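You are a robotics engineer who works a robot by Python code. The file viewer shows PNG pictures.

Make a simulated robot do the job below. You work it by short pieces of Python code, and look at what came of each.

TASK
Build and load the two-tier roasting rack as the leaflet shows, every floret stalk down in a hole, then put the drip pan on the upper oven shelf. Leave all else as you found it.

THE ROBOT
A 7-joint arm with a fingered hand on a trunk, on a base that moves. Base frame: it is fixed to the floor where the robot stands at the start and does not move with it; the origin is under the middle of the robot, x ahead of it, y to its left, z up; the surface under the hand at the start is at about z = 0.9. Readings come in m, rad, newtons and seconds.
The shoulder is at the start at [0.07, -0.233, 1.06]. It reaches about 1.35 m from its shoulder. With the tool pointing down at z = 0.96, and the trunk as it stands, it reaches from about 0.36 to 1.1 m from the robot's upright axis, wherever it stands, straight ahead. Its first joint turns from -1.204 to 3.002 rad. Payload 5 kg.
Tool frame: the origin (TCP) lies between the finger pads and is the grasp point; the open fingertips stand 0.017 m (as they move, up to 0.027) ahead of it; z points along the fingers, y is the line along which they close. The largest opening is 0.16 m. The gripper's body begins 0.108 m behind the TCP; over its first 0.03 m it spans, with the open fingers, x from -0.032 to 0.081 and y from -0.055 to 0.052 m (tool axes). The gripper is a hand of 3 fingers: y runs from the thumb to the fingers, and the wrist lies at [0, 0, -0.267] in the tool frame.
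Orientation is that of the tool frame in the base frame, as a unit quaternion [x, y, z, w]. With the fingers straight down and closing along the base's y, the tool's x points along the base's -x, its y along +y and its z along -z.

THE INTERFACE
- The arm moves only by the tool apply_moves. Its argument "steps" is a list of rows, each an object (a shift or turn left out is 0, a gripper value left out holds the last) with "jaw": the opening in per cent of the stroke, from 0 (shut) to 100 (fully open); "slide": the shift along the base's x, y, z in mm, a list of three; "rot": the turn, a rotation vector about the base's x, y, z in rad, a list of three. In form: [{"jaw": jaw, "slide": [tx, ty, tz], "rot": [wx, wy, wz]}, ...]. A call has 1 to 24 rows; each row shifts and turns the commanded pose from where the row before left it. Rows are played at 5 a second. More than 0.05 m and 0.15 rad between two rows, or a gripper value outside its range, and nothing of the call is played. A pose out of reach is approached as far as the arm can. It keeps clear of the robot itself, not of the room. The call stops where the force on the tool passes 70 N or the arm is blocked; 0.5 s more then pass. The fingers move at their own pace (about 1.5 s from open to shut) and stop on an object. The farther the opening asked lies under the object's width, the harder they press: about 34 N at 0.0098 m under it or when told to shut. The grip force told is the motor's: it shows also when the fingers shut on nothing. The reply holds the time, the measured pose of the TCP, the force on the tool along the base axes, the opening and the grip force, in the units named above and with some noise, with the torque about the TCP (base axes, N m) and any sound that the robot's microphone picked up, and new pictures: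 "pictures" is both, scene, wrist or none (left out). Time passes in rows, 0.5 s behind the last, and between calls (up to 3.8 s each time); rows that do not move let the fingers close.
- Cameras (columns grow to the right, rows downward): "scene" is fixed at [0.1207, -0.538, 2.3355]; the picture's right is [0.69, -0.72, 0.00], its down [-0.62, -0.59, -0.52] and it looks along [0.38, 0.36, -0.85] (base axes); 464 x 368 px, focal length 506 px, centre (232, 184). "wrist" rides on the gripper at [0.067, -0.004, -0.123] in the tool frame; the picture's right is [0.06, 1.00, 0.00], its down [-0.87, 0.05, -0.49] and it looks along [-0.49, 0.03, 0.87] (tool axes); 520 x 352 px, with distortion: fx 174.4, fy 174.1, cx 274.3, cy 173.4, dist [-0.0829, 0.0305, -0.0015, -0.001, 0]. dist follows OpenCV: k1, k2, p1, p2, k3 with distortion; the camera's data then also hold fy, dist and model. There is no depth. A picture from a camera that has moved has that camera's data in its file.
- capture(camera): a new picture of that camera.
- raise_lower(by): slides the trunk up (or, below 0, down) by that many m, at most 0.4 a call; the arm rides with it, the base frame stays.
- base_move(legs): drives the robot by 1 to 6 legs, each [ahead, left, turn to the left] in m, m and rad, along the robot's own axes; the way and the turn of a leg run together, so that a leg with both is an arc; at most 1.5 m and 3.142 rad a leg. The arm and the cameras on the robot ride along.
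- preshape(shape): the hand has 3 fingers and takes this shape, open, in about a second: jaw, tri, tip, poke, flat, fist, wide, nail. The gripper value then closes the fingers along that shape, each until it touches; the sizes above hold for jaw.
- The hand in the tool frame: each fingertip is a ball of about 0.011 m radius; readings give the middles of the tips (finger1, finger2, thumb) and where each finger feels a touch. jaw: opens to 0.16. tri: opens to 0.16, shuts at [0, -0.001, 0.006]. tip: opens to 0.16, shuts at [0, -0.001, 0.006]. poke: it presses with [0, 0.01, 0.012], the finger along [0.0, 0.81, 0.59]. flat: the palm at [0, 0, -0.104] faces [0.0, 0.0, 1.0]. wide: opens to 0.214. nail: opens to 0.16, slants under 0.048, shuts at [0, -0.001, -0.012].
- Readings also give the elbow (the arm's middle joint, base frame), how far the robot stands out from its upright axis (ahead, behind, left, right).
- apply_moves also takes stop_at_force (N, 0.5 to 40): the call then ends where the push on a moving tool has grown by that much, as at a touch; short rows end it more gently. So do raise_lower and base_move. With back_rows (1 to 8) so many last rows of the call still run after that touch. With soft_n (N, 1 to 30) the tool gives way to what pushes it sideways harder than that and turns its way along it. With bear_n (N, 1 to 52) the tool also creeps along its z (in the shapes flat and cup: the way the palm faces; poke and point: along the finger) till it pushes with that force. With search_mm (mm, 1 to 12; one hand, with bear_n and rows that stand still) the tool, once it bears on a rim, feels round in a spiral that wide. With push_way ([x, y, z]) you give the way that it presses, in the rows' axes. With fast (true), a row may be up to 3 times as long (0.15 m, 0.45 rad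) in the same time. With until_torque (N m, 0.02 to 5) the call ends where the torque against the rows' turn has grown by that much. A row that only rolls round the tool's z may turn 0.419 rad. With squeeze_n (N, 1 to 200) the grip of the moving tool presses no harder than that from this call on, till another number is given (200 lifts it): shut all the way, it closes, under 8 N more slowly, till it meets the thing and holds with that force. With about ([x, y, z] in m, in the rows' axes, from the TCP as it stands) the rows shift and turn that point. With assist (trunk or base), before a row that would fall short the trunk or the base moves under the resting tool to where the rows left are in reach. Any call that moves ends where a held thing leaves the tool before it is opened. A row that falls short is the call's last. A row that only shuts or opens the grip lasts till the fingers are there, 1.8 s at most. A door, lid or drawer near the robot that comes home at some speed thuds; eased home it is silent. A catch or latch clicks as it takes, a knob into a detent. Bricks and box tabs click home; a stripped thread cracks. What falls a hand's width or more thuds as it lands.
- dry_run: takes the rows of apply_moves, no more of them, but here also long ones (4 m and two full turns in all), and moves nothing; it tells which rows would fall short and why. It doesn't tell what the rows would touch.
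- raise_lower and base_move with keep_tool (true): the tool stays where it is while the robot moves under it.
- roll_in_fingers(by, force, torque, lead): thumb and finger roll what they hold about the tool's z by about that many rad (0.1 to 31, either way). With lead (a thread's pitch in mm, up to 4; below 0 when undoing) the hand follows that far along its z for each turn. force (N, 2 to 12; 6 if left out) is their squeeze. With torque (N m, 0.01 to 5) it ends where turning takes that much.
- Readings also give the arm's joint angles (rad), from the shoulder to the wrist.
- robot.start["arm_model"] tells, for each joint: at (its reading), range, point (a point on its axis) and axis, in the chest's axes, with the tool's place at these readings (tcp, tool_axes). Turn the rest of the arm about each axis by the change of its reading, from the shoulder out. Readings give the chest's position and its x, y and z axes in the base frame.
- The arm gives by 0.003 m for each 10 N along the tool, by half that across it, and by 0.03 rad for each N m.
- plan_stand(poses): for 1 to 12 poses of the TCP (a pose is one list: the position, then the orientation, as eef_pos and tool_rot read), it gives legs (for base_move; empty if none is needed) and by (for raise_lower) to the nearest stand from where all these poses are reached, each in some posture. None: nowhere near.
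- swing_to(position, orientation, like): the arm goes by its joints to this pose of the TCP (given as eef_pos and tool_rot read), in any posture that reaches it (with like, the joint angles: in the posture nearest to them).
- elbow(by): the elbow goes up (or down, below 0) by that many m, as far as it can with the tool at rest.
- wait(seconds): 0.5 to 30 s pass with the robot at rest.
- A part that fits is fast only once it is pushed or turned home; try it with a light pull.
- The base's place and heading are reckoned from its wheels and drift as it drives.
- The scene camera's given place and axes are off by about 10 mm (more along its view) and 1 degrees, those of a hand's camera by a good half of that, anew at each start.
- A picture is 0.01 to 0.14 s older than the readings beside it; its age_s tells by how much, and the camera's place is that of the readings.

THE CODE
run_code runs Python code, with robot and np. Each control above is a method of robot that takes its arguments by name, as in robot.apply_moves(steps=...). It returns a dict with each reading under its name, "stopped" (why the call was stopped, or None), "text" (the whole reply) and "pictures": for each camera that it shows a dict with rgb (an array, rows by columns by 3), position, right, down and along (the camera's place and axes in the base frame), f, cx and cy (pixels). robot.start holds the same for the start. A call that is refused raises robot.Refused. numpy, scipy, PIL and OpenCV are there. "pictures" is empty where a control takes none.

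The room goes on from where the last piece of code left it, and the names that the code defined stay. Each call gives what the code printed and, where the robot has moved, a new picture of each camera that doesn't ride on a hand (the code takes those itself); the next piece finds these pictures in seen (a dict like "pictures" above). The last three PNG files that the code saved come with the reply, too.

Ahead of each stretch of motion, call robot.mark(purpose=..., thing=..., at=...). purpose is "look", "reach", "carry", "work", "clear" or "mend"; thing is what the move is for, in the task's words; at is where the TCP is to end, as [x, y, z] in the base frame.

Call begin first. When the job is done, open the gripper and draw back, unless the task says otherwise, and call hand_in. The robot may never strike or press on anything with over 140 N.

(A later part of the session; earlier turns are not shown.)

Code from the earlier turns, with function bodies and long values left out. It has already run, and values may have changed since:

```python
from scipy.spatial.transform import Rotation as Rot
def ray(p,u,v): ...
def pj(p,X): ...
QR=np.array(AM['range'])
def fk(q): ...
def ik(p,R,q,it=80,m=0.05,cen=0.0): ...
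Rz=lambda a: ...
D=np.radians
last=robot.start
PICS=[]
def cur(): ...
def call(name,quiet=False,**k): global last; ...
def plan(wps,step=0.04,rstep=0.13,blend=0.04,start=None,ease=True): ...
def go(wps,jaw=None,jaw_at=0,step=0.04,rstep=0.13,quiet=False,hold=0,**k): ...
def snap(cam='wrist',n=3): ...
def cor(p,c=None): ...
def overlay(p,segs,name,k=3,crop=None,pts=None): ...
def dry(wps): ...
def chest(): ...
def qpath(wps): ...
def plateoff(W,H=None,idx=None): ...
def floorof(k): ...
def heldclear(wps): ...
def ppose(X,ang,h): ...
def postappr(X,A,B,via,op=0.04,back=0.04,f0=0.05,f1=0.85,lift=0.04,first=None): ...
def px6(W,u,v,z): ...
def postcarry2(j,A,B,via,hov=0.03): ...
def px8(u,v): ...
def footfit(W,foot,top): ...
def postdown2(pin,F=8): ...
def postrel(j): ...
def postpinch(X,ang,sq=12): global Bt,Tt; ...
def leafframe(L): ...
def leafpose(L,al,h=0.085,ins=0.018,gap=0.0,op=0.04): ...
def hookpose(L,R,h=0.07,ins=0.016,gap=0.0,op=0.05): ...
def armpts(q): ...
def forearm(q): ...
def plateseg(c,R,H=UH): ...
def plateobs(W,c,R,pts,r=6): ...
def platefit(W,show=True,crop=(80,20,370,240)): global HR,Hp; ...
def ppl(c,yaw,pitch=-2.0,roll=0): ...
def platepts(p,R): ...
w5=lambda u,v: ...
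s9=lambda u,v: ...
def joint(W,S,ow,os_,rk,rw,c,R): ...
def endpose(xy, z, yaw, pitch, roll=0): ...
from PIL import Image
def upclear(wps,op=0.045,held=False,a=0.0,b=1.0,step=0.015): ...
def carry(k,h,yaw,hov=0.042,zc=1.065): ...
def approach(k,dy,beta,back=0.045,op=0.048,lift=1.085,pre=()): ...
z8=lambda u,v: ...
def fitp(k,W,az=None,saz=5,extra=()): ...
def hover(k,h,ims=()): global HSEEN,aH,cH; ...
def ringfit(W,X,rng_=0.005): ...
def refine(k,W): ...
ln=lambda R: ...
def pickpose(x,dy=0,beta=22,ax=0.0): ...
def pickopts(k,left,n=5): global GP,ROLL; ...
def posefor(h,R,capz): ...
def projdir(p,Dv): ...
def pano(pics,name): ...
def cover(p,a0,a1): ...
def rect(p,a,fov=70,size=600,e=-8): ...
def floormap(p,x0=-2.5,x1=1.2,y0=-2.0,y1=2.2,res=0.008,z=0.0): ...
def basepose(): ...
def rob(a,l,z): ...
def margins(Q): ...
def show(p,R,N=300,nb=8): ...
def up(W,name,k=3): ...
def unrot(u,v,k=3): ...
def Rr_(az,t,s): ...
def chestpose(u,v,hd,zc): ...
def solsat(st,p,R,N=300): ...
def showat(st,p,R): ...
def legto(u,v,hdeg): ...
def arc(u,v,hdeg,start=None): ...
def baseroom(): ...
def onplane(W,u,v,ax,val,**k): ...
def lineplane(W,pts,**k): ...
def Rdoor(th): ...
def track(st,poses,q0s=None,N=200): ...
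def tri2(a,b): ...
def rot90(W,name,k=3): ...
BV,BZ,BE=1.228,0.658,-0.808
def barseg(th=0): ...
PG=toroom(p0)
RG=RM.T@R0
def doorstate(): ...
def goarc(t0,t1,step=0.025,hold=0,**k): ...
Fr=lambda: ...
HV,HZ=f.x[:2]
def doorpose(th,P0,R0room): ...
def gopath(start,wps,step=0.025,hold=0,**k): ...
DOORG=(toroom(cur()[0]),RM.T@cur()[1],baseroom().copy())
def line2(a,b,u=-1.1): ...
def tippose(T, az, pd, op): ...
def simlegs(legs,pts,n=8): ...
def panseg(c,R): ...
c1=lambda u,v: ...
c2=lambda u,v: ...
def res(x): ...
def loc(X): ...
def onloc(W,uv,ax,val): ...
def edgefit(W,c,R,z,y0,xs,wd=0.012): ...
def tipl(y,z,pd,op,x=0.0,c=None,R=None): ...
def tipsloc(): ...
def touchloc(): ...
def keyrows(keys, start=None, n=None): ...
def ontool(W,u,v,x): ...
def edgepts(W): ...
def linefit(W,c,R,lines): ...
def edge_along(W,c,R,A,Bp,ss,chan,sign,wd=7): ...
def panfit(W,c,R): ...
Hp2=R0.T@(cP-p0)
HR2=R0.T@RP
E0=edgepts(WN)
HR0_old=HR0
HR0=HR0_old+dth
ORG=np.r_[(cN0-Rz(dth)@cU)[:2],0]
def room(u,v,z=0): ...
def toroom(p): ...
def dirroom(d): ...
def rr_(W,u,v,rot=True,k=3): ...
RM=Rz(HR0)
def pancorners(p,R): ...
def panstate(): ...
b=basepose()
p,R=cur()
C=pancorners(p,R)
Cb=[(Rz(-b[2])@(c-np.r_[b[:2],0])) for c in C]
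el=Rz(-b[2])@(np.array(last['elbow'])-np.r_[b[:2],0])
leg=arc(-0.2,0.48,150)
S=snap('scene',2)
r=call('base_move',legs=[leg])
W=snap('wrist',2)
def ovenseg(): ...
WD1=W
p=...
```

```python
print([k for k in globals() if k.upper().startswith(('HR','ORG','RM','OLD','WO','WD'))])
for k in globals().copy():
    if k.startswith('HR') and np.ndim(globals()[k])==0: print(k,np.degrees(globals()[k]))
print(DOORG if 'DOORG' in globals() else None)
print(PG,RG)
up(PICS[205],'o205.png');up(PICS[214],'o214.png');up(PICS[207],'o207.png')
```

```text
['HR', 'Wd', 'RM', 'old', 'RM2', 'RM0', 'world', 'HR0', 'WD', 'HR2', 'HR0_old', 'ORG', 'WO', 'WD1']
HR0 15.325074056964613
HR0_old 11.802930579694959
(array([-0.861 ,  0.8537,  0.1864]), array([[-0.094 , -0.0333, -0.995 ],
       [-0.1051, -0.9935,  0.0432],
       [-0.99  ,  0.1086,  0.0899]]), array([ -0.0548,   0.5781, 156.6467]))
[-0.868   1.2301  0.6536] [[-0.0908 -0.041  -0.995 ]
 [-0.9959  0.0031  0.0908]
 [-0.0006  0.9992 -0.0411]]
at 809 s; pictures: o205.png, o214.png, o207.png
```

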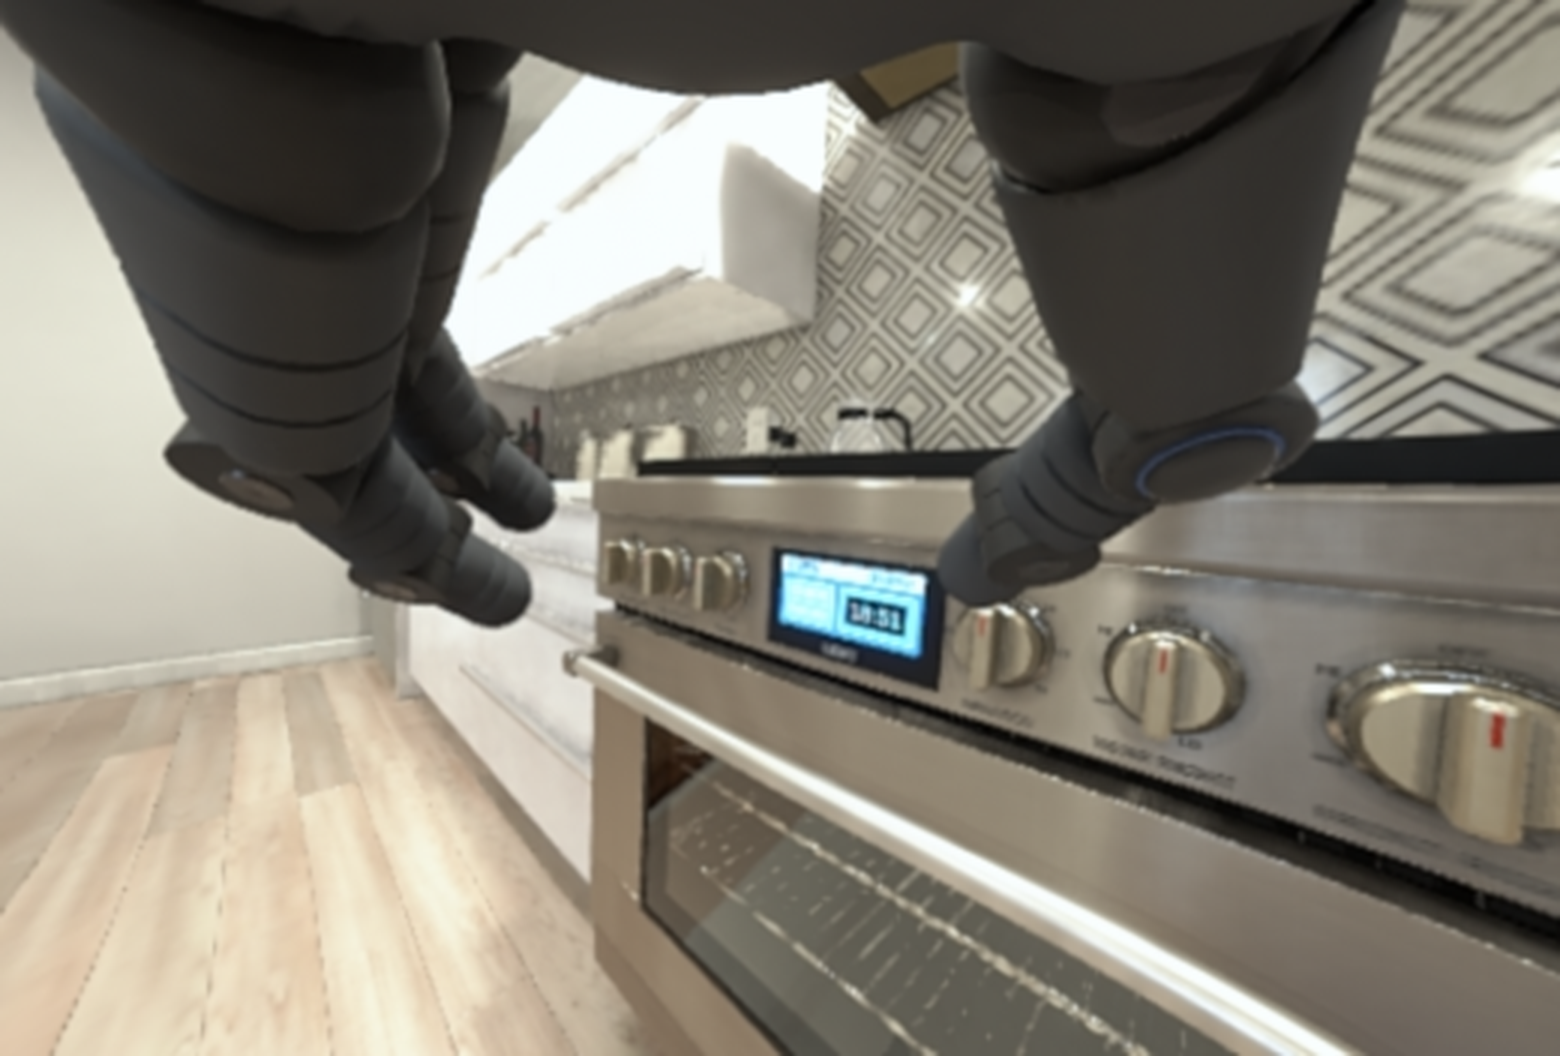

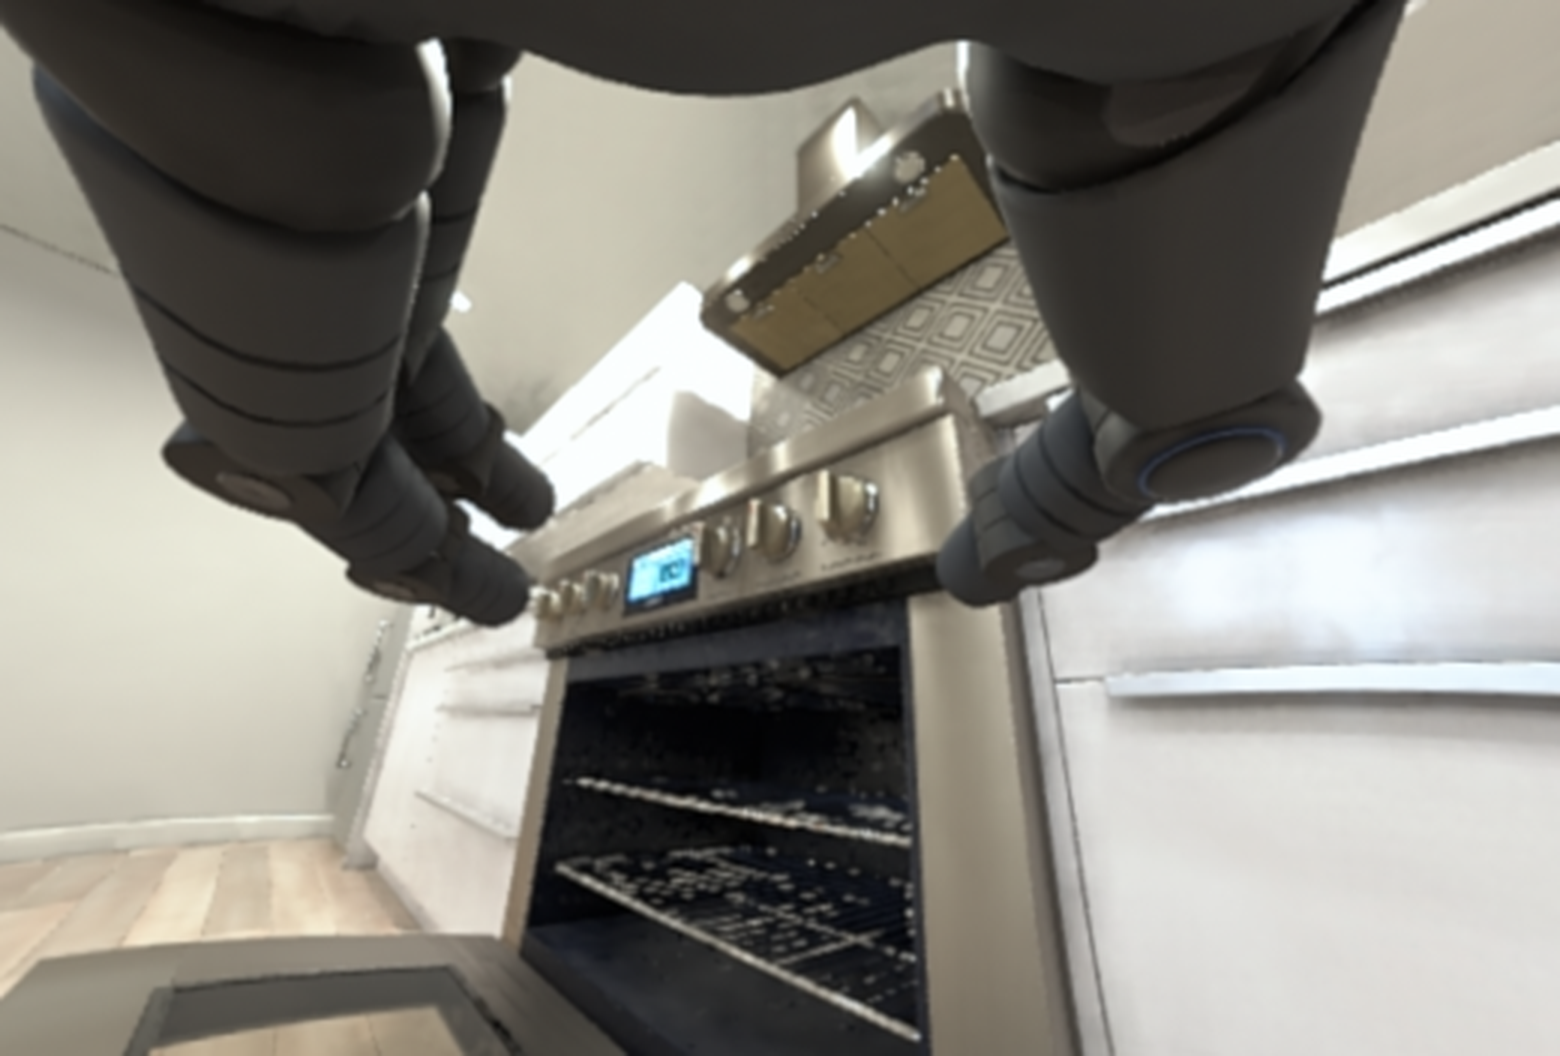

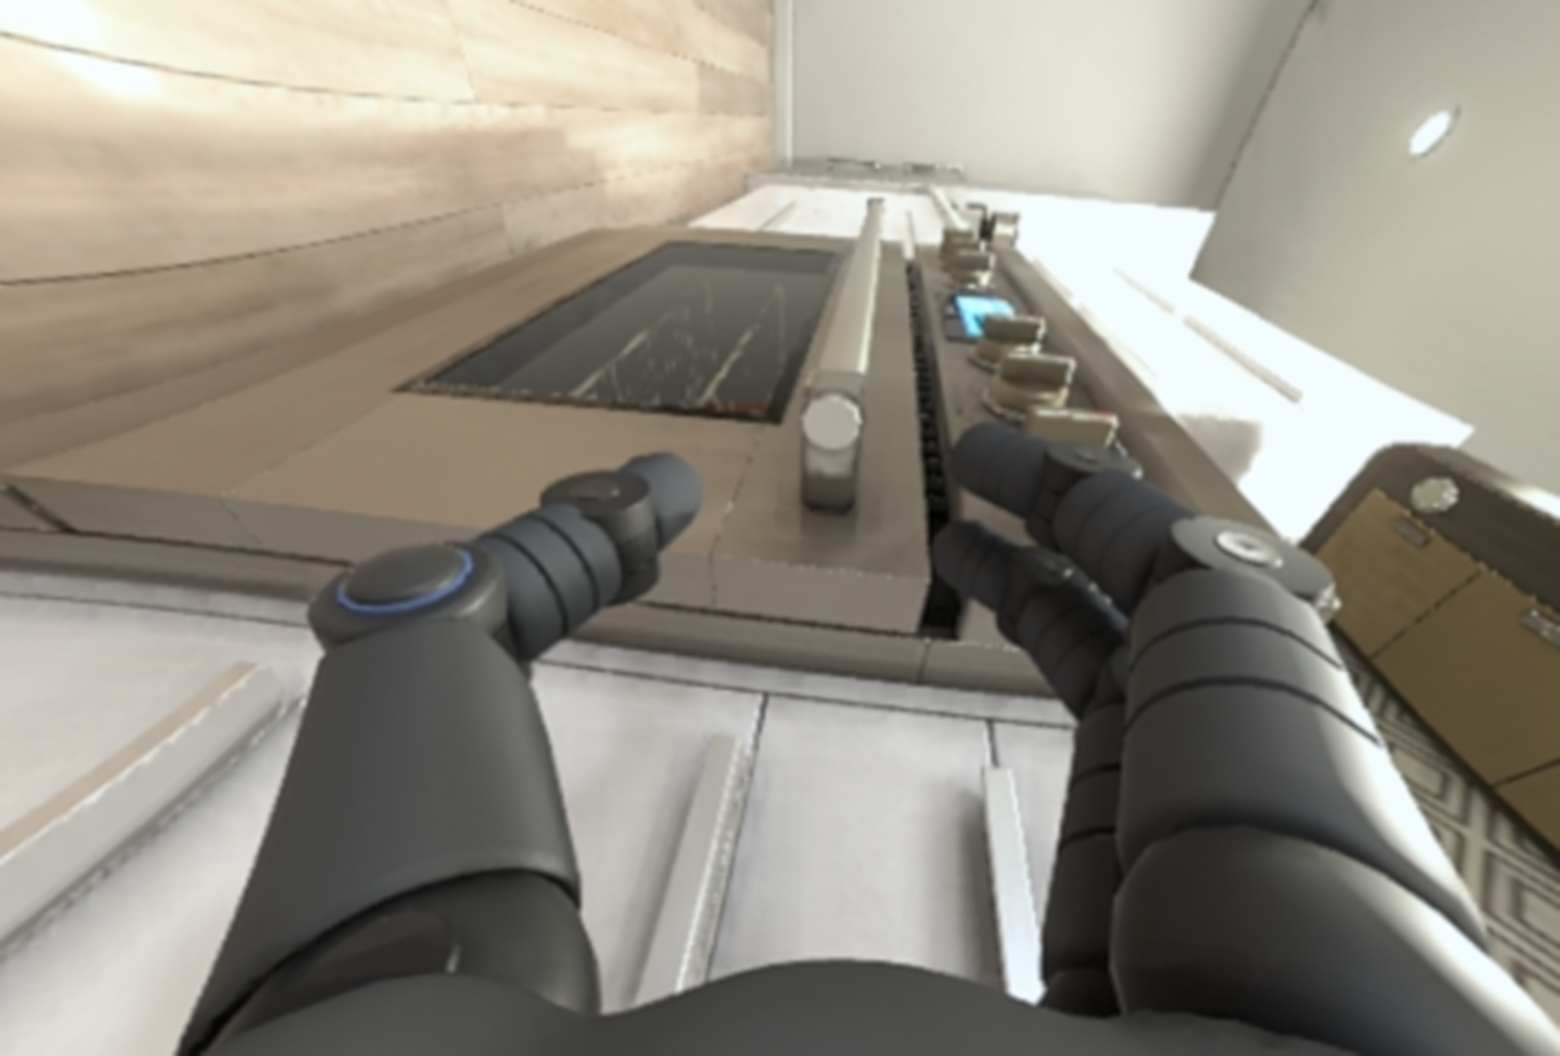

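```python
from scipy.optimize import least_squares
def px(u,v,rot): return np.array(unrot(u,v,3) if rot else ((u+0.5)/3-0.5,(v+0.5)/3-0.5))
OBS={205:dict(A=(937,689),A2=(768,640),A3=(775,541),k1=(983,686),k2=(1158,737),k3=(1497,842),r1=(983,622),r2=(1163,657),r3=(1497,731)),
 214:dict(A=(695,595),A2=(624,614),k2=(752,553),k3=(826,523),g2=(1055,683),h2=(1105,687),cv=(900,645),cf=(908,597)),
 207:dict(A=(948,338),A2=(944,292),k1=(983,320),k2=(1003,360),k3=(1030,412),r1=(1036,320),r2=(1062,360),r3=(1100,414),g2=(765,695),g1=(990,720),h2=(725,737),h1=(997,768)),
 232:dict(A=(284,35),k1=(305,47),k2=(333,172),k3=(352,290),r1=(375,60),r2=(397,172),r3=(415,288),g2=(233,512),g1=(407,495),h2=(222,558),h1=(402,533),cv=(243,366),cf=(305,375))}
ROT={205:True,214:True,207:False,232:False}
def camroom(i,off):
    c=cor(PICS[i]);h,o=(HR0_old,np.zeros(3)) if i<215 else FRAME.get(i,(HR0,ORG))
    M=Rz(-h);p=M@(np.array(c['position'])-o);Q=Rz(off[2])
    d=dict(c);d['position']=p+np.r_[off[:2],off[3] if len(off)>3 else 0]
    T=Rot.from_rotvec([off[4],off[5],0]).as_matrix() if len(off)>4 else np.eye(3)
    for k in('right','down','along'):d[k]=T@Q@M@np.array(c[k])
    return d
FRAME={232:(HR0,ORG.copy())}
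def bundle(OBS,pri,verbose=True):
    names=sorted({k for o in OBS.values() for k in o});ids=list(OBS)
    X0=[]
    for n in names:
        i=[i for i in ids if n in OBS[i]][0];c=camroom(i,np.zeros(3));d=ray(c,*px(*OBS[i][n],ROT[i]));X0.append(c['position']+d*(1.29-c['position'][1])/d[1])
    def f(x):
        X=x[:3*len(names)].reshape(-1,3);O=x[3*len(names):].reshape(-1,6);r=[]
        for j,i in enumerate(ids):
            c=camroom(i,O[j])
            for n,uv in OBS[i].items(): r+=list((pj(c,X[names.index(n)])[0]-px(*uv,ROT[i]))/0.7)
            r+=list(O[j]/np.array(pri[i]))
        r+=list((X[:,1]-1.3)/0.2)
        return np.array(r)
    s=least_squares(f,np.r_[np.ravel(X0),np.zeros(6*len(ids))],loss='soft_l1',f_scale=1.5)
    X=s.x[:3*len(names)].reshape(-1,3);O=s.x[3*len(names):].reshape(-1,6)
    if verbose:
        for n,x in zip(names,X):print(n,np.round(x,3))
        for j,i in enumerate(ids):
            c=camroom(i,O[j]);print(i,'off',np.round(O[j,[0,1,3]],4),np.round(np.degrees(O[j,[2,4,5]]),2),'cam',np.round(c['position'],3),{n:tuple(np.round(pj(c,X[names.index(n)])[0]-px(*uv,ROT[i]),1)) for n,uv in OBS[i].items() if np.abs(pj(c,X[names.index(n)])[0]-px(*uv,ROT[i])).max()>1})
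    return dict(zip(names,X)),dict(zip(ids,O))
t=[0.002,D(0.3),D(0.3)]
PRI={205:[0.01,0.01,D(0.7)]+t,214:[0.008,0.008,D(0.5)]+t,207:[0.001,0.001,D(0.2)]+t,232:[0.2,0.2,D(10)]+[0.004,D(1),D(1)]}
LM,OFF=bundle(OBS,PRI)
```

```text
A [-1.13   1.282  0.752]
A2 [-1.307  1.273  0.754]
A3 [-1.331  1.3    0.851]
cf [-0.847  1.319  0.71 ]
cv [-0.861  1.327  0.668]
g1 [-0.741  1.363  0.758]
g2 [-0.744  1.367  0.631]
h1 [-0.704  1.347  0.752]
h2 [-0.705  1.352  0.623]
k1 [-1.084  1.246  0.774]
k2 [-0.985  1.249  0.774]
k3 [-0.885  1.247  0.774]
r1 [-1.085  1.241  0.819]
r2 [-0.986  1.244  0.819]
r3 [-0.887  1.244  0.818]
205 off [-0.0098  0.0028 -0.0005] [-0.38 -0.01  0.01] cam [-0.953  0.883  0.892] {}
214 off [ 0.0016 -0.0025  0.0001] [ 0.08 -0.02  0.11] cam [-0.593  0.893  0.566] {'k2': (np.float64(-0.8), np.float64(1.5))}
207 off [0.0001 0.     0.0004] [ 0.03  0.05 -0.08] cam [-0.575  1.112  0.672] {'A': (np.float64(1.0), np.float64(0.6)), 'g2': (np.float64(-1.1), np.float64(-1.0)), 'h2': (np.float64(1.1), np.float64(0.5))}
232 off [-0.003  -0.0312  0.    ] [ 2.46 -0.48  0.97] cam [-0.609  0.765  0.92 ] {'g2': (np.float64(1.6), np.float64(0.6))}
at 809 s; pictures: none, as the robot has not moved
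```

```python
def reanchor(i,off):
    global HR0,ORG,RM
    c=camroom(i,off)['position'];h=FRAME[i][0]-off[2];p=np.array(cor(PICS[i])['position'])
    HR0=h;RM=Rz(h);ORG=p-RM@c;ORG[2]=0
reanchor(232,OFF[232]);print(np.degrees(HR0),ORG);panstate()
overlay(WD1,ovenseg(),'w_dr1p.png',pts=[room(*x) for x in LM.values()])
print(np.round([toroom(c) for c in pancorners(*cur())],3))
print(QR)
up(PICS[211],'o211.png');up(PICS[213],'o213.png')
```

```text
12.863901434286182 [-0.0013  0.0081  0.    ]
pan c [-0.657  0.949  1.057] tilt about its x,y [ 2.4 -0.1] az 125.4 elbow [0.01 0.64 0.85] base [ -0.184   0.467 150.658]
[[-0.578  1.11   0.968]
 [-0.483  0.977  0.961]
 [-0.834  0.929  0.967]
 [-0.739  0.795  0.961]
 [-0.526  1.102  0.966]
 [-0.474  1.029  0.963]
 [-0.844  0.876  0.966]
 [-0.792  0.803  0.962]]
[[-1.1519  2.9671]
 [-0.4014  2.5656]
 [-2.5656  2.5656]
 [ 0.0349  2.5133]
 [-1.4661  1.4661]
 [-2.0071  2.0071]
 [-3.002   3.002 ]]
at 809 s; pictures: w_dr1p.png, o211.png, o213.png
```

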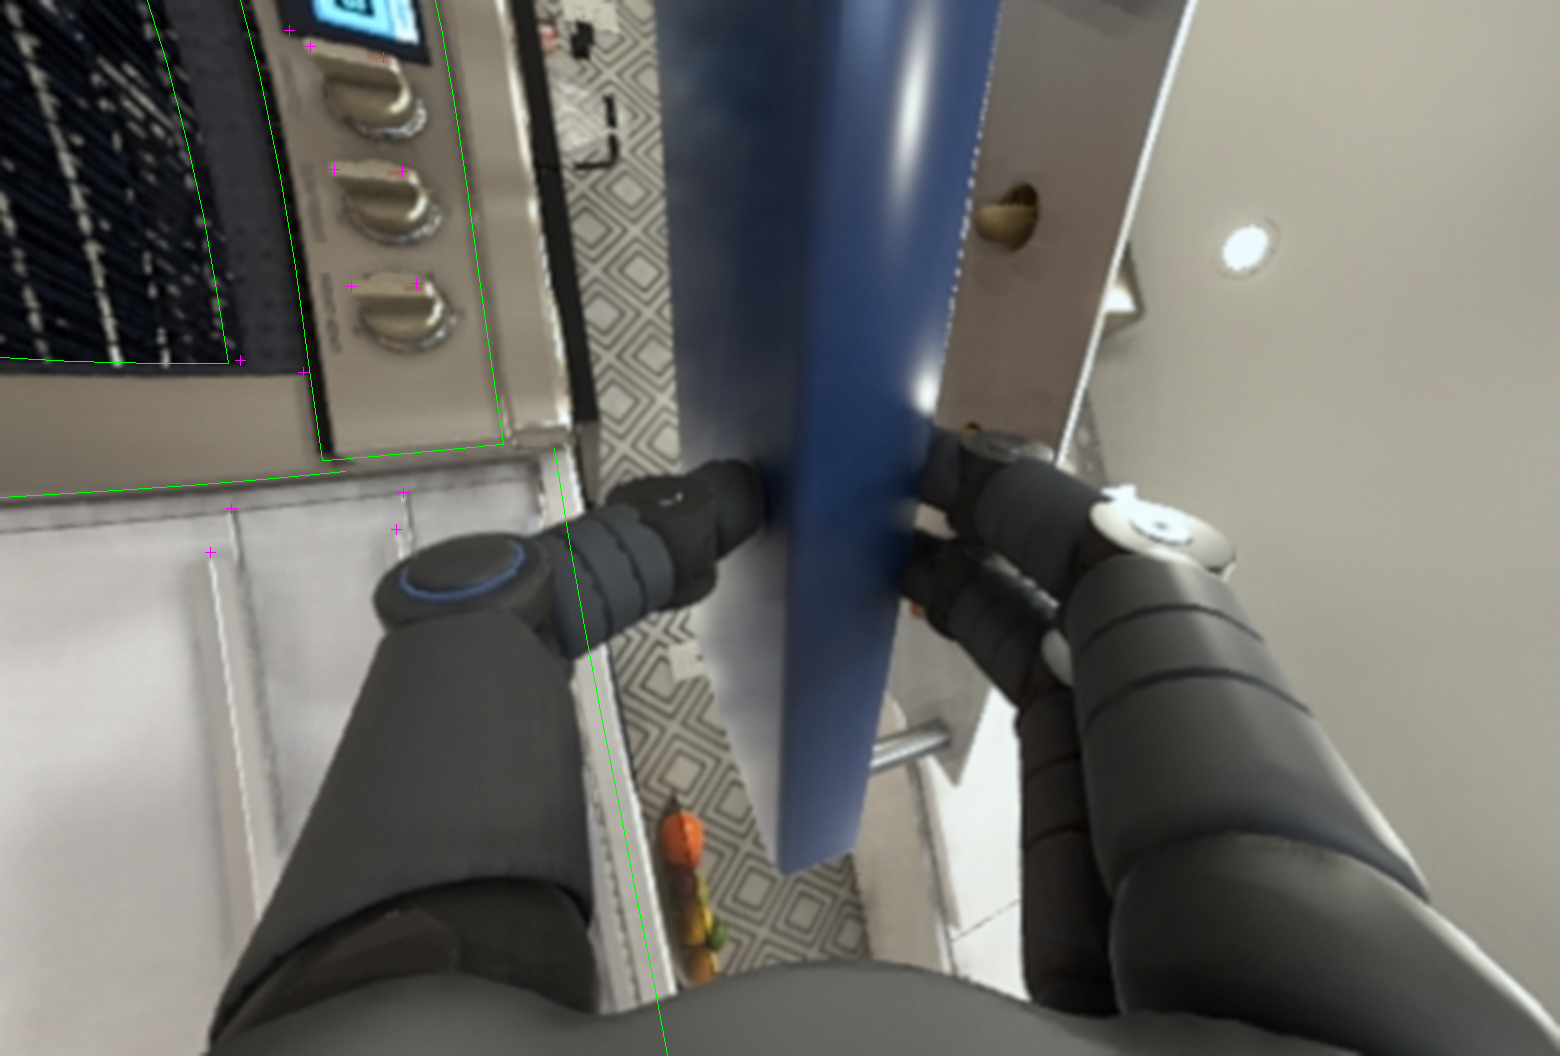

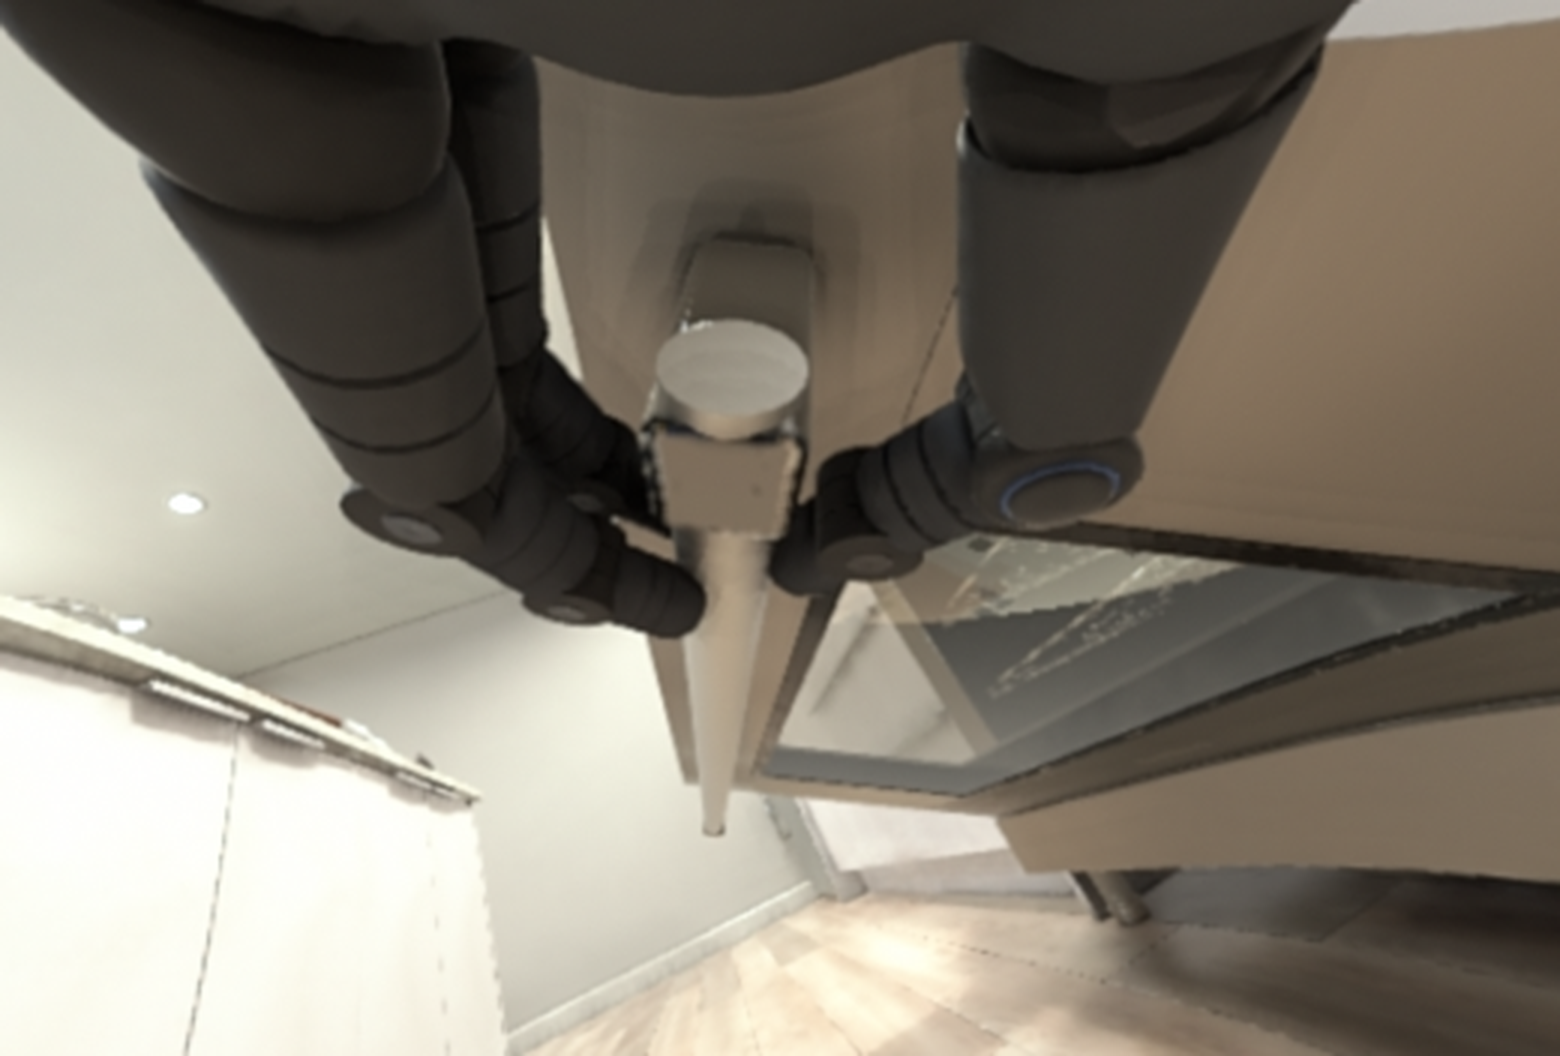

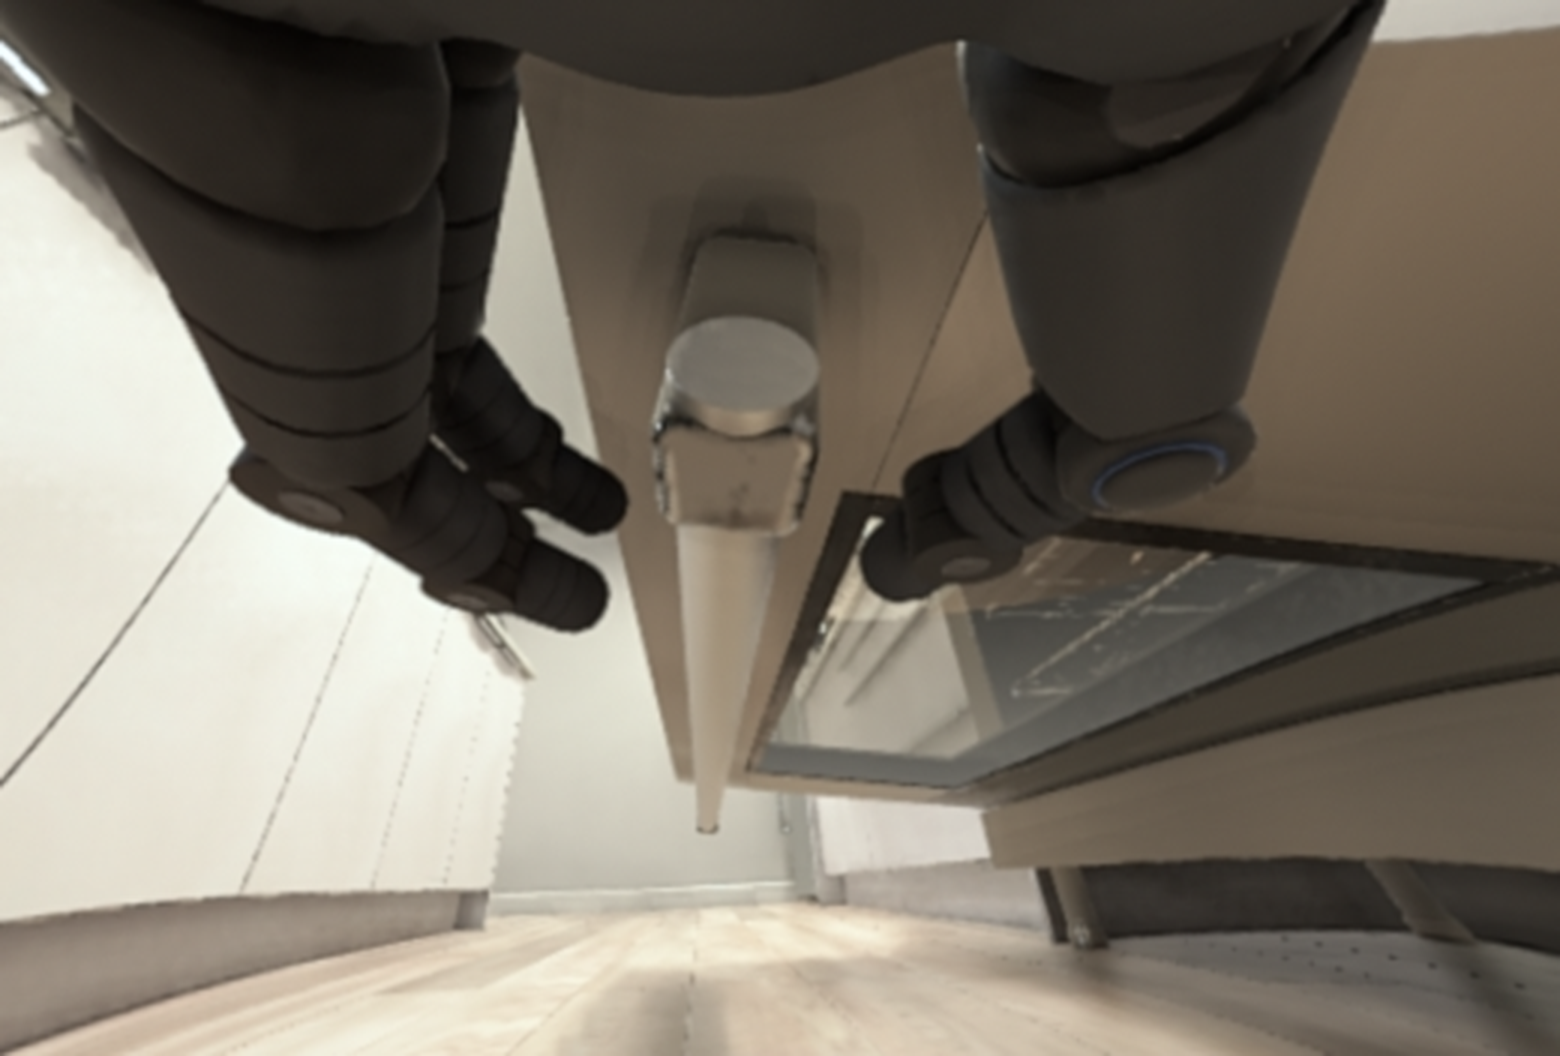

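```python
def chestpose(u,v,hd,zc):return room(u,v,zc)+Rz(HR0+D(hd))@[0.007,-0.003,0],Rz(HR0+D(hd))
p,R=cur();c,Rb=chest();pl=Rb.T@(p-c);Rl=Rb.T@R;qn=np.array(last['joint angles'])
def panR(az,tilt=0.5):
    # tool rotation for which the pan is level (far side up by tilt) with its short axis along az
    return RM@Rz(D(az-90))@Rot.from_rotvec([D(tilt),0,0]).as_matrix()@HR2.T
print(np.round(RM.T@panR(125.4,2.4),3),np.round(RM.T@R,3))
def trial(u,v,hd,zc,ut=-1.17,verbose=False):
    c,Rb=chestpose(u,v,hd,zc);st=(c+Rb@pl,Rb@Rl)
    wps=[(room(ut,1.08,0.535),panR(90)),(room(ut,1.33,0.53),panR(90)),(room(ut,1.41,0.49),panR(90))]
    q=qn.copy();em=0;Q=[];E=[]
    for p_,R_,s in plan(wps,0.04,0.15,start=st,ease=False):
        q,e=ik(Rb.T@(p_-c),Rb.T@R_,q,it=40,m=0.02,cen=0.03);em=max(em,e);Q.append(q);E.append(toroom(c+Rb@fk(q)[2][3]))
    Q=np.array(Q);E=np.array(E);mg=np.minimum(Q-QR[:,0],QR[:,1]-Q).min(0)
    print((u,v,hd,zc),'err %.3f'%em,'margins',np.round(mg,2),'qend',np.round(Q[-3],2),'elbow zmin %.2f'%E[:,2].min(),np.round(E[-3],2),'pan0',np.round(toroom(st[0]),2))
for s in [(-1.05,.46,115,1.0),(-0.85,.46,130,1.0),(-0.7,.46,140,1.0),(-0.6,.48,150,1.0),(-0.6,.48,150,1.1),(-0.6,.48,165,1.0),(-0.5,.53,150,1.0),(-0.5,.53,165,1.0),(-0.5,.53,165,1.1)]: trial(*s)
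```

```text
[[-0.814  0.245 -0.527]
 [-0.581 -0.351  0.734]
 [-0.005  0.904  0.428]] [[-0.814  0.244 -0.528]
 [-0.581 -0.352  0.734]
 [-0.007  0.904  0.428]]
(-1.05, 0.46, 115, 1.0) err 0.000 margins [0.82 0.44 2.   0.49 0.55 1.53 2.8 ] qend [ 0.07  0.09 -0.38  1.54  0.83  0.33  0.08] elbow zmin 0.44 [-0.87  0.71  0.45] pan0 [-1.15  1.06  0.59]
(-0.85, 0.46, 130, 1.0) err 0.000 margins [0.82 0.25 2.   0.49 0.41 1.46 2.8 ] qend [ 0.18 -0.03 -0.25  1.38  0.95  0.39  0.02] elbow zmin 0.44 [-0.83  0.76  0.46] pan0 [-1.1   1.02  0.59]
(-0.7, 0.46, 140, 1.0) err 0.000 margins [0.82 0.14 2.   0.49 0.31 1.41 2.79] qend [ 0.33 -0.1  -0.11  1.16  1.01  0.48  0.02] elbow zmin 0.45 [-0.81  0.78  0.49] pan0 [-1.05  0.96  0.59]
(-0.6, 0.48, 150, 1.0) err 0.000 margins [0.82 0.09 2.   0.49 0.25 1.34 2.79] qend [ 0.42 -0.11  0.07  1.06  1.03  0.57  0.01] elbow zmin 0.45 [-0.81  0.8   0.51] pan0 [-1.03  0.92  0.59]
(-0.6, 0.48, 150, 1.1) err 0.000 margins [0.82 0.03 1.95 0.34 0.22 0.86 2.8 ] qend [ 0.52 -0.16  0.31  0.72  1.    0.86  0.15] elbow zmin 0.55 [-0.86  0.8   0.64] pan0 [-1.03  0.92  0.69]
(-0.6, 0.48, 165, 1.0) err 0.000 margins [0.82 0.17 2.   0.49 0.25 1.4  2.8 ] qend [ 0.31 -0.01  0.32  1.25  0.99  0.51 -0.04] elbow zmin 0.44 [-0.81  0.78  0.48] pan0 [-1.13  0.79  0.59]
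(-0.5, 0.53, 150, 1.0) err 0.000 margins [0.82 0.02 2.   0.45 0.03 1.02 2.78] qend [ 0.6  -0.24  0.18  0.78  1.09  0.76  0.04] elbow zmin 0.45 [-0.8   0.83  0.57] pan0 [-0.93  0.97  0.59]
(-0.5, 0.53, 165, 1.0) err 0.000 margins [0.82 0.09 2.   0.49 0.2  1.25 2.79] qend [ 0.47 -0.1   0.34  1.05  1.03  0.65 -0.05] elbow zmin 0.44 [-0.8   0.81  0.52] pan0 [-1.03  0.84  0.59]
(-0.5, 0.53, 165, 1.1) err 0.000 margins [0.82 0.03 1.71 0.36 0.18 0.81 2.8 ] qend [ 0.58 -0.11  0.6   0.72  0.97  0.96  0.08] elbow zmin 0.55 [-0.84  0.82  0.65] pan0 [-1.03  0.84  0.69]
at 809 s; pictures: none, as the robot has not moved
```

```python
robot.mark(purpose='carry',thing='drip pan to the upper oven shelf',at=[float(x) for x in room(-1.17,1.33,0.52)])
r=call('raise_lower',by=-0.39)
panstate()
W=snap('wrist',2);print(np.round(edgepts(W)-E0,1));FRAME[len(PICS)-1]=(HR0,ORG.copy());print(len(PICS)-1)
def doorseg(th=84):
    L=lambda u,v,z:room(*(np.array([0,HV,HZ])+Rdoor(th)@(np.array([u,v,z])-[0,HV,HZ])))
    return [[L(-1.655,1.318,0.215),L(-1.655,1.318,0.715),L(-0.76,1.318,0.715),L(-0.76,1.318,0.215)],[L(-1.655,1.278,0.715),L(-0.76,1.278,0.715),L(-0.76,1.278,0.215)],[L(-1.6,BV,BZ),L(BE,BV,BZ)]]
overlay(W,ovenseg()+doorseg(),'w_dr2.png',pts=[room(*x) for x in LM.values()]);WD2=W
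```

```text
t 814.4 pos [-0.8041, 0.7441, 0.5881] F [0.1, 0.5, -25.3] M [-1.07, -1.2, -0.02] open 0.0303 grip 33.9 q [-0.35  0.05 -0.55  2.03  0.86  0.47 -0.22] stopped None
  > touch: [[0.0152, 0.0236, -0.0045], [-0.0156, 0.0224, -0.0064], [-0.0004, -0.0193, 0.0063]]
pan c [-0.656  0.949  0.667] tilt about its x,y [ 2.4 -0.1] az 125.5 elbow [0.01 0.64 0.46] base [ -0.184   0.467 150.658]
[0.3 0.6 0.1 0.9 0.  1.1]
233
at 814 s; pictures: scene, w_dr2.png
```

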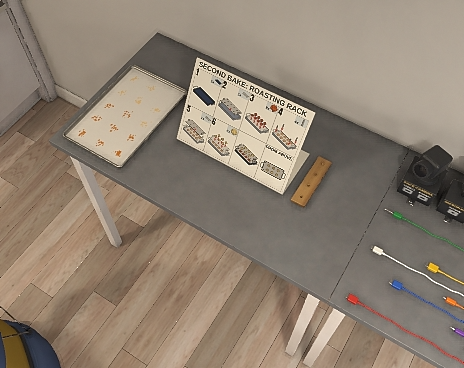

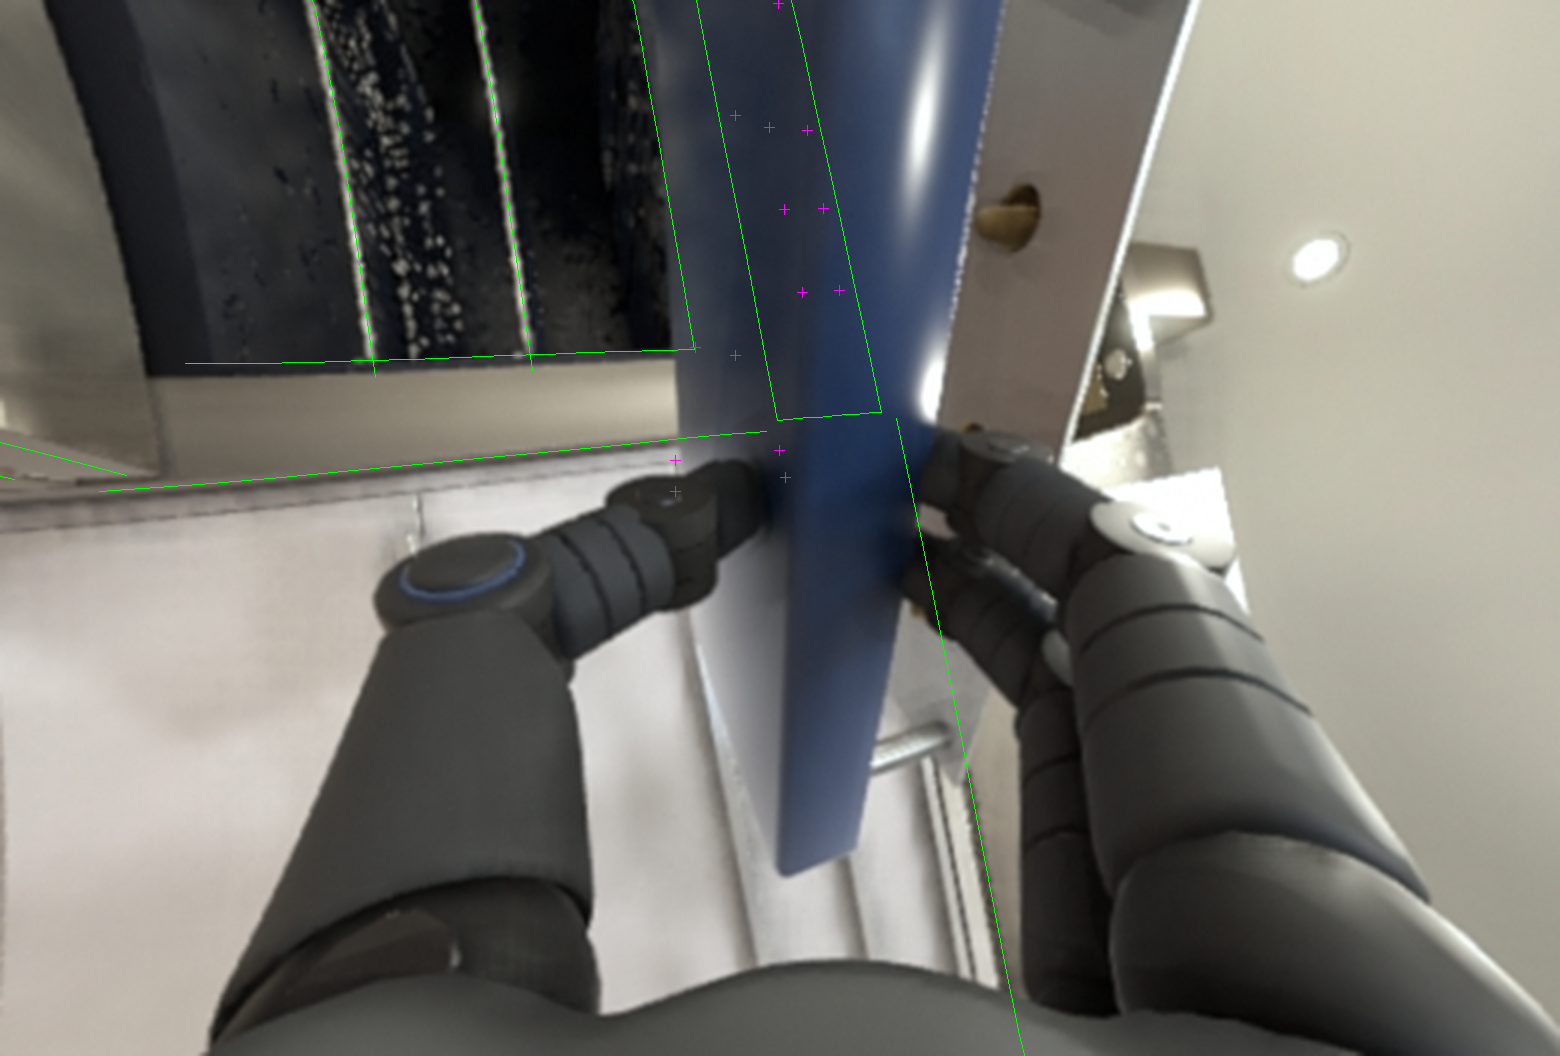

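```python
trial(-0.57,0.50,162,1.0)
leg=arc(-0.57,0.50,162);print(leg)
simlegs([leg],[Cb[0][:2],Cb[1][:2],Cb[2][:2],Cb[3][:2],el[:2]],4)
r=call('base_move',legs=[leg])
panstate()
W=snap('wrist',3);print(np.round(edgepts(W)-E0,1));FRAME[len(PICS)-1]=(HR0,ORG.copy());print(len(PICS)-1)
overlay(W,ovenseg()+doorseg(),'w_dr3.png',pts=[room(*x) for x in LM.values()]);WD3=W
```

```text
(-0.57, 0.5, 162, 1.0) err 0.000 margins [0.82 0.12 2.   0.49 0.23 1.35 2.8 ] qend [ 0.37 -0.06  0.26  1.17  1.01  0.56 -0.04] elbow zmin 0.45 [-0.8   0.8   0.49] pan0 [-1.08  0.84  0.59]
[0.36713230405677505, 0.12532935424690633, 0.19795082291112864]
[-0.28  0.48] 153 [array([-0.7,  1.1]), array([-0.6 ,  0.97]), array([-0.95,  0.91]), array([-0.85,  0.78]), array([-0.09,  0.67])]
[-0.38  0.49] 156 [array([-0.83,  1.09]), array([-0.72,  0.97]), array([-1.07,  0.89]), array([-0.96,  0.76]), array([-0.2 ,  0.69])]
[-0.47  0.5 ] 159 [array([-0.95,  1.08]), array([-0.84,  0.96]), array([-1.18,  0.86]), array([-1.07,  0.74]), array([-0.31,  0.7 ])]
[-0.57  0.5 ] 162 [array([-1.08,  1.05]), array([-0.96,  0.94]), array([-1.3 ,  0.82]), array([-1.18,  0.71]), array([-0.41,  0.71])]
t 817.7 pos [-1.2361, 0.5843, 0.5882] F [-0.8, 0.1, -24.4] M [-0.77, -1.37, 0.02] open 0.0303 grip 34.2 q [-0.35  0.05 -0.54  2.03  0.86  0.48 -0.22] stopped None
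  > touch: [[0.0153, 0.0234, -0.0067], [-0.0154, 0.0228, -0.0061], [-0.0002, -0.0196, 0.006]]
pan c [-1.123  0.881  0.667] tilt about its x,y [ 2.5 -0.6] az 136.7 elbow [-0.41  0.7   0.46] base [ -0.572   0.5   161.946]
[1.4 1.4 1.2 1.8 1.4 1.4]
234
at 818 s; pictures: scene, w_dr3.png
```

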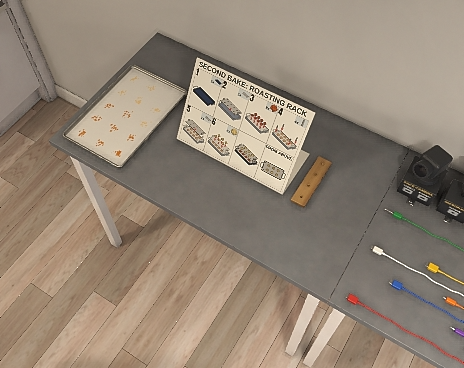

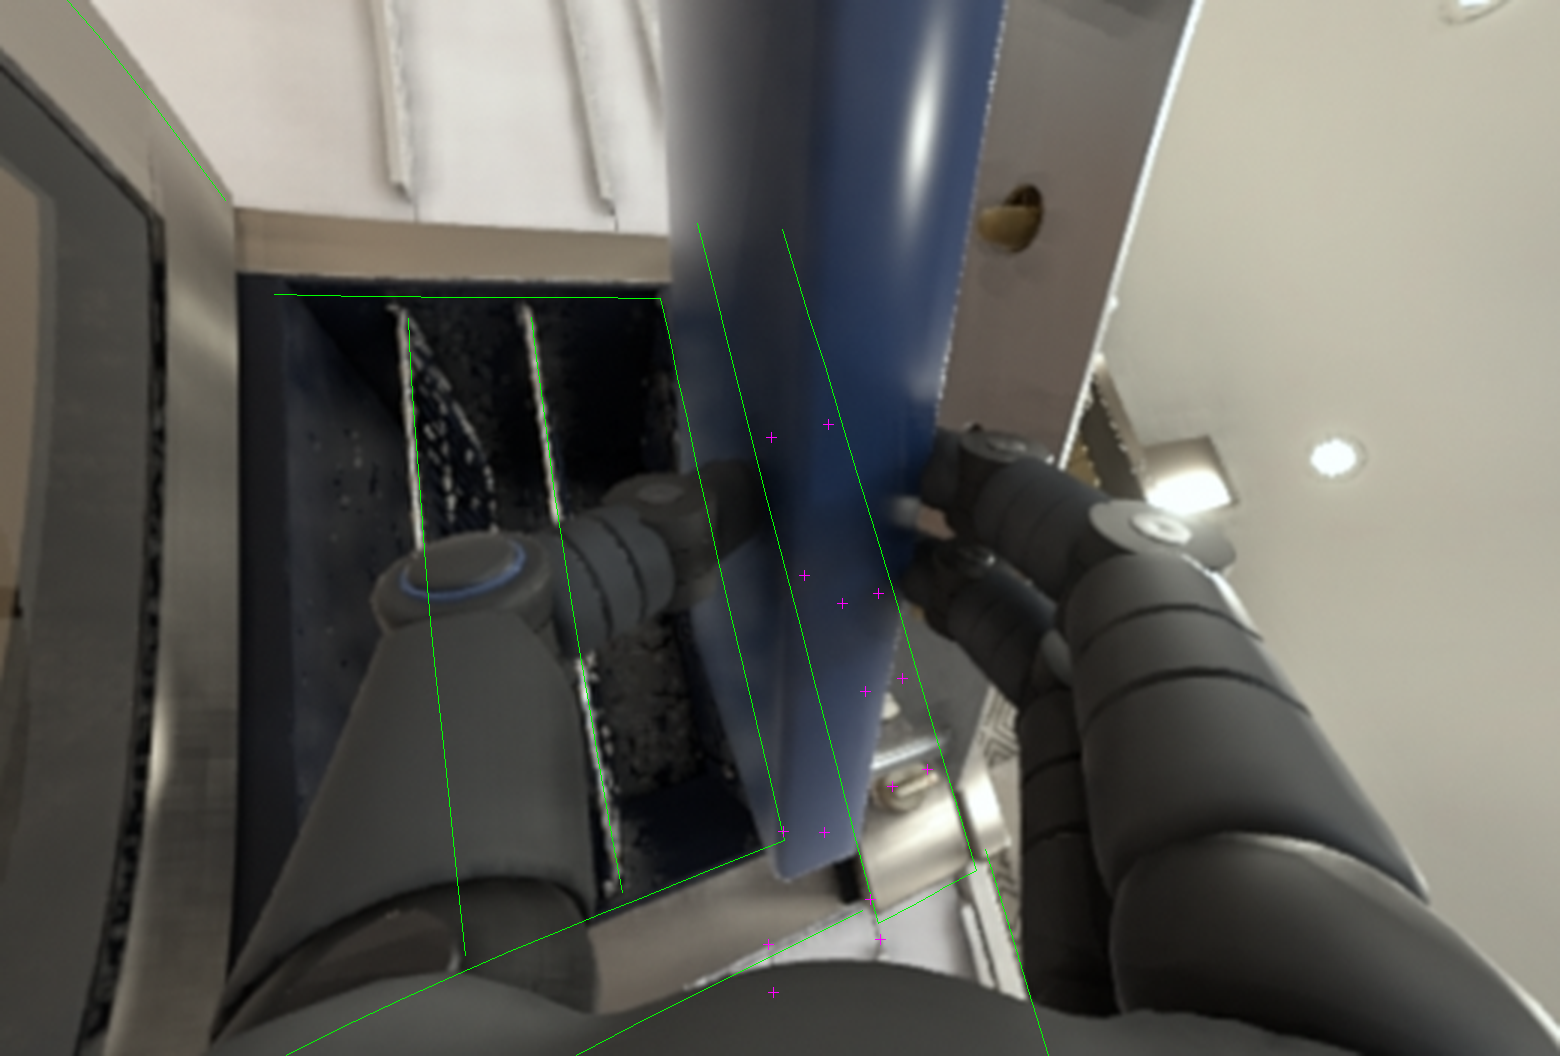

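```python
wps=[(room(-1.17,1.10,0.535),panR(90,1.0))]
print(dry(wps)[:600])
Qs,em=qpath(wps);print(np.round(Qs[-1],2),em)
r=go(wps,step=0.02,rstep=0.045,hold=2)
panstate();print(np.round([toroom(c) for c in pancorners(*cur())][:4],3))
W=snap('wrist',3);print(np.round(edgepts(W)-E0,1));FRAME[len(PICS)-1]=(HR0,ORG.copy());print(len(PICS)-1)
p,R=cur()
overlay(W,ovenseg()+doorseg()+panseg(p+R@Hp2,R@HR2),'w_dr4.png');WD4=W;up(W,'w_dr4r.png')
```

```text
every row is in reach
[ 0.21 -0.27  0.04  1.39  1.2   0.67 -0.14] 1.1112157523517784e-05
t 822.4 pos [-1.3866, 0.8188, 0.5338] F [0.1, 0.9, -25.8] M [-1.56, -0.28, 0.02] open 0.0302 grip 34.1 q [ 0.23 -0.13 -0.18  1.35  1.46  0.5  -0.01] stopped None
  > mean force: [-0.25, 0.15, -24.32]
  > touch: [[0.016, 0.0238, -0.007], [-0.0142, 0.0224, -0.0049], [-0.0001, -0.019, 0.0061]]
  > joints allow a turn about the tool's z of: [0.0, -2.967]
  > the forearm leant on something, up to 17 N
pan c [-1.167  1.167  0.61 ] tilt about its x,y [0.4 2. ] az 90.1 elbow [-0.75  0.72  0.47] base [ -0.572   0.5   161.946]
[[-1.014  1.25   0.512]
 [-1.013  1.086  0.511]
 [-1.327  1.249  0.523]
 [-1.327  1.085  0.522]]
[-0.7  2.1 -0.3  1.9 -0.1  2. ]
235
at 823 s; pictures: scene, w_dr4.png, w_dr4r.png
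```

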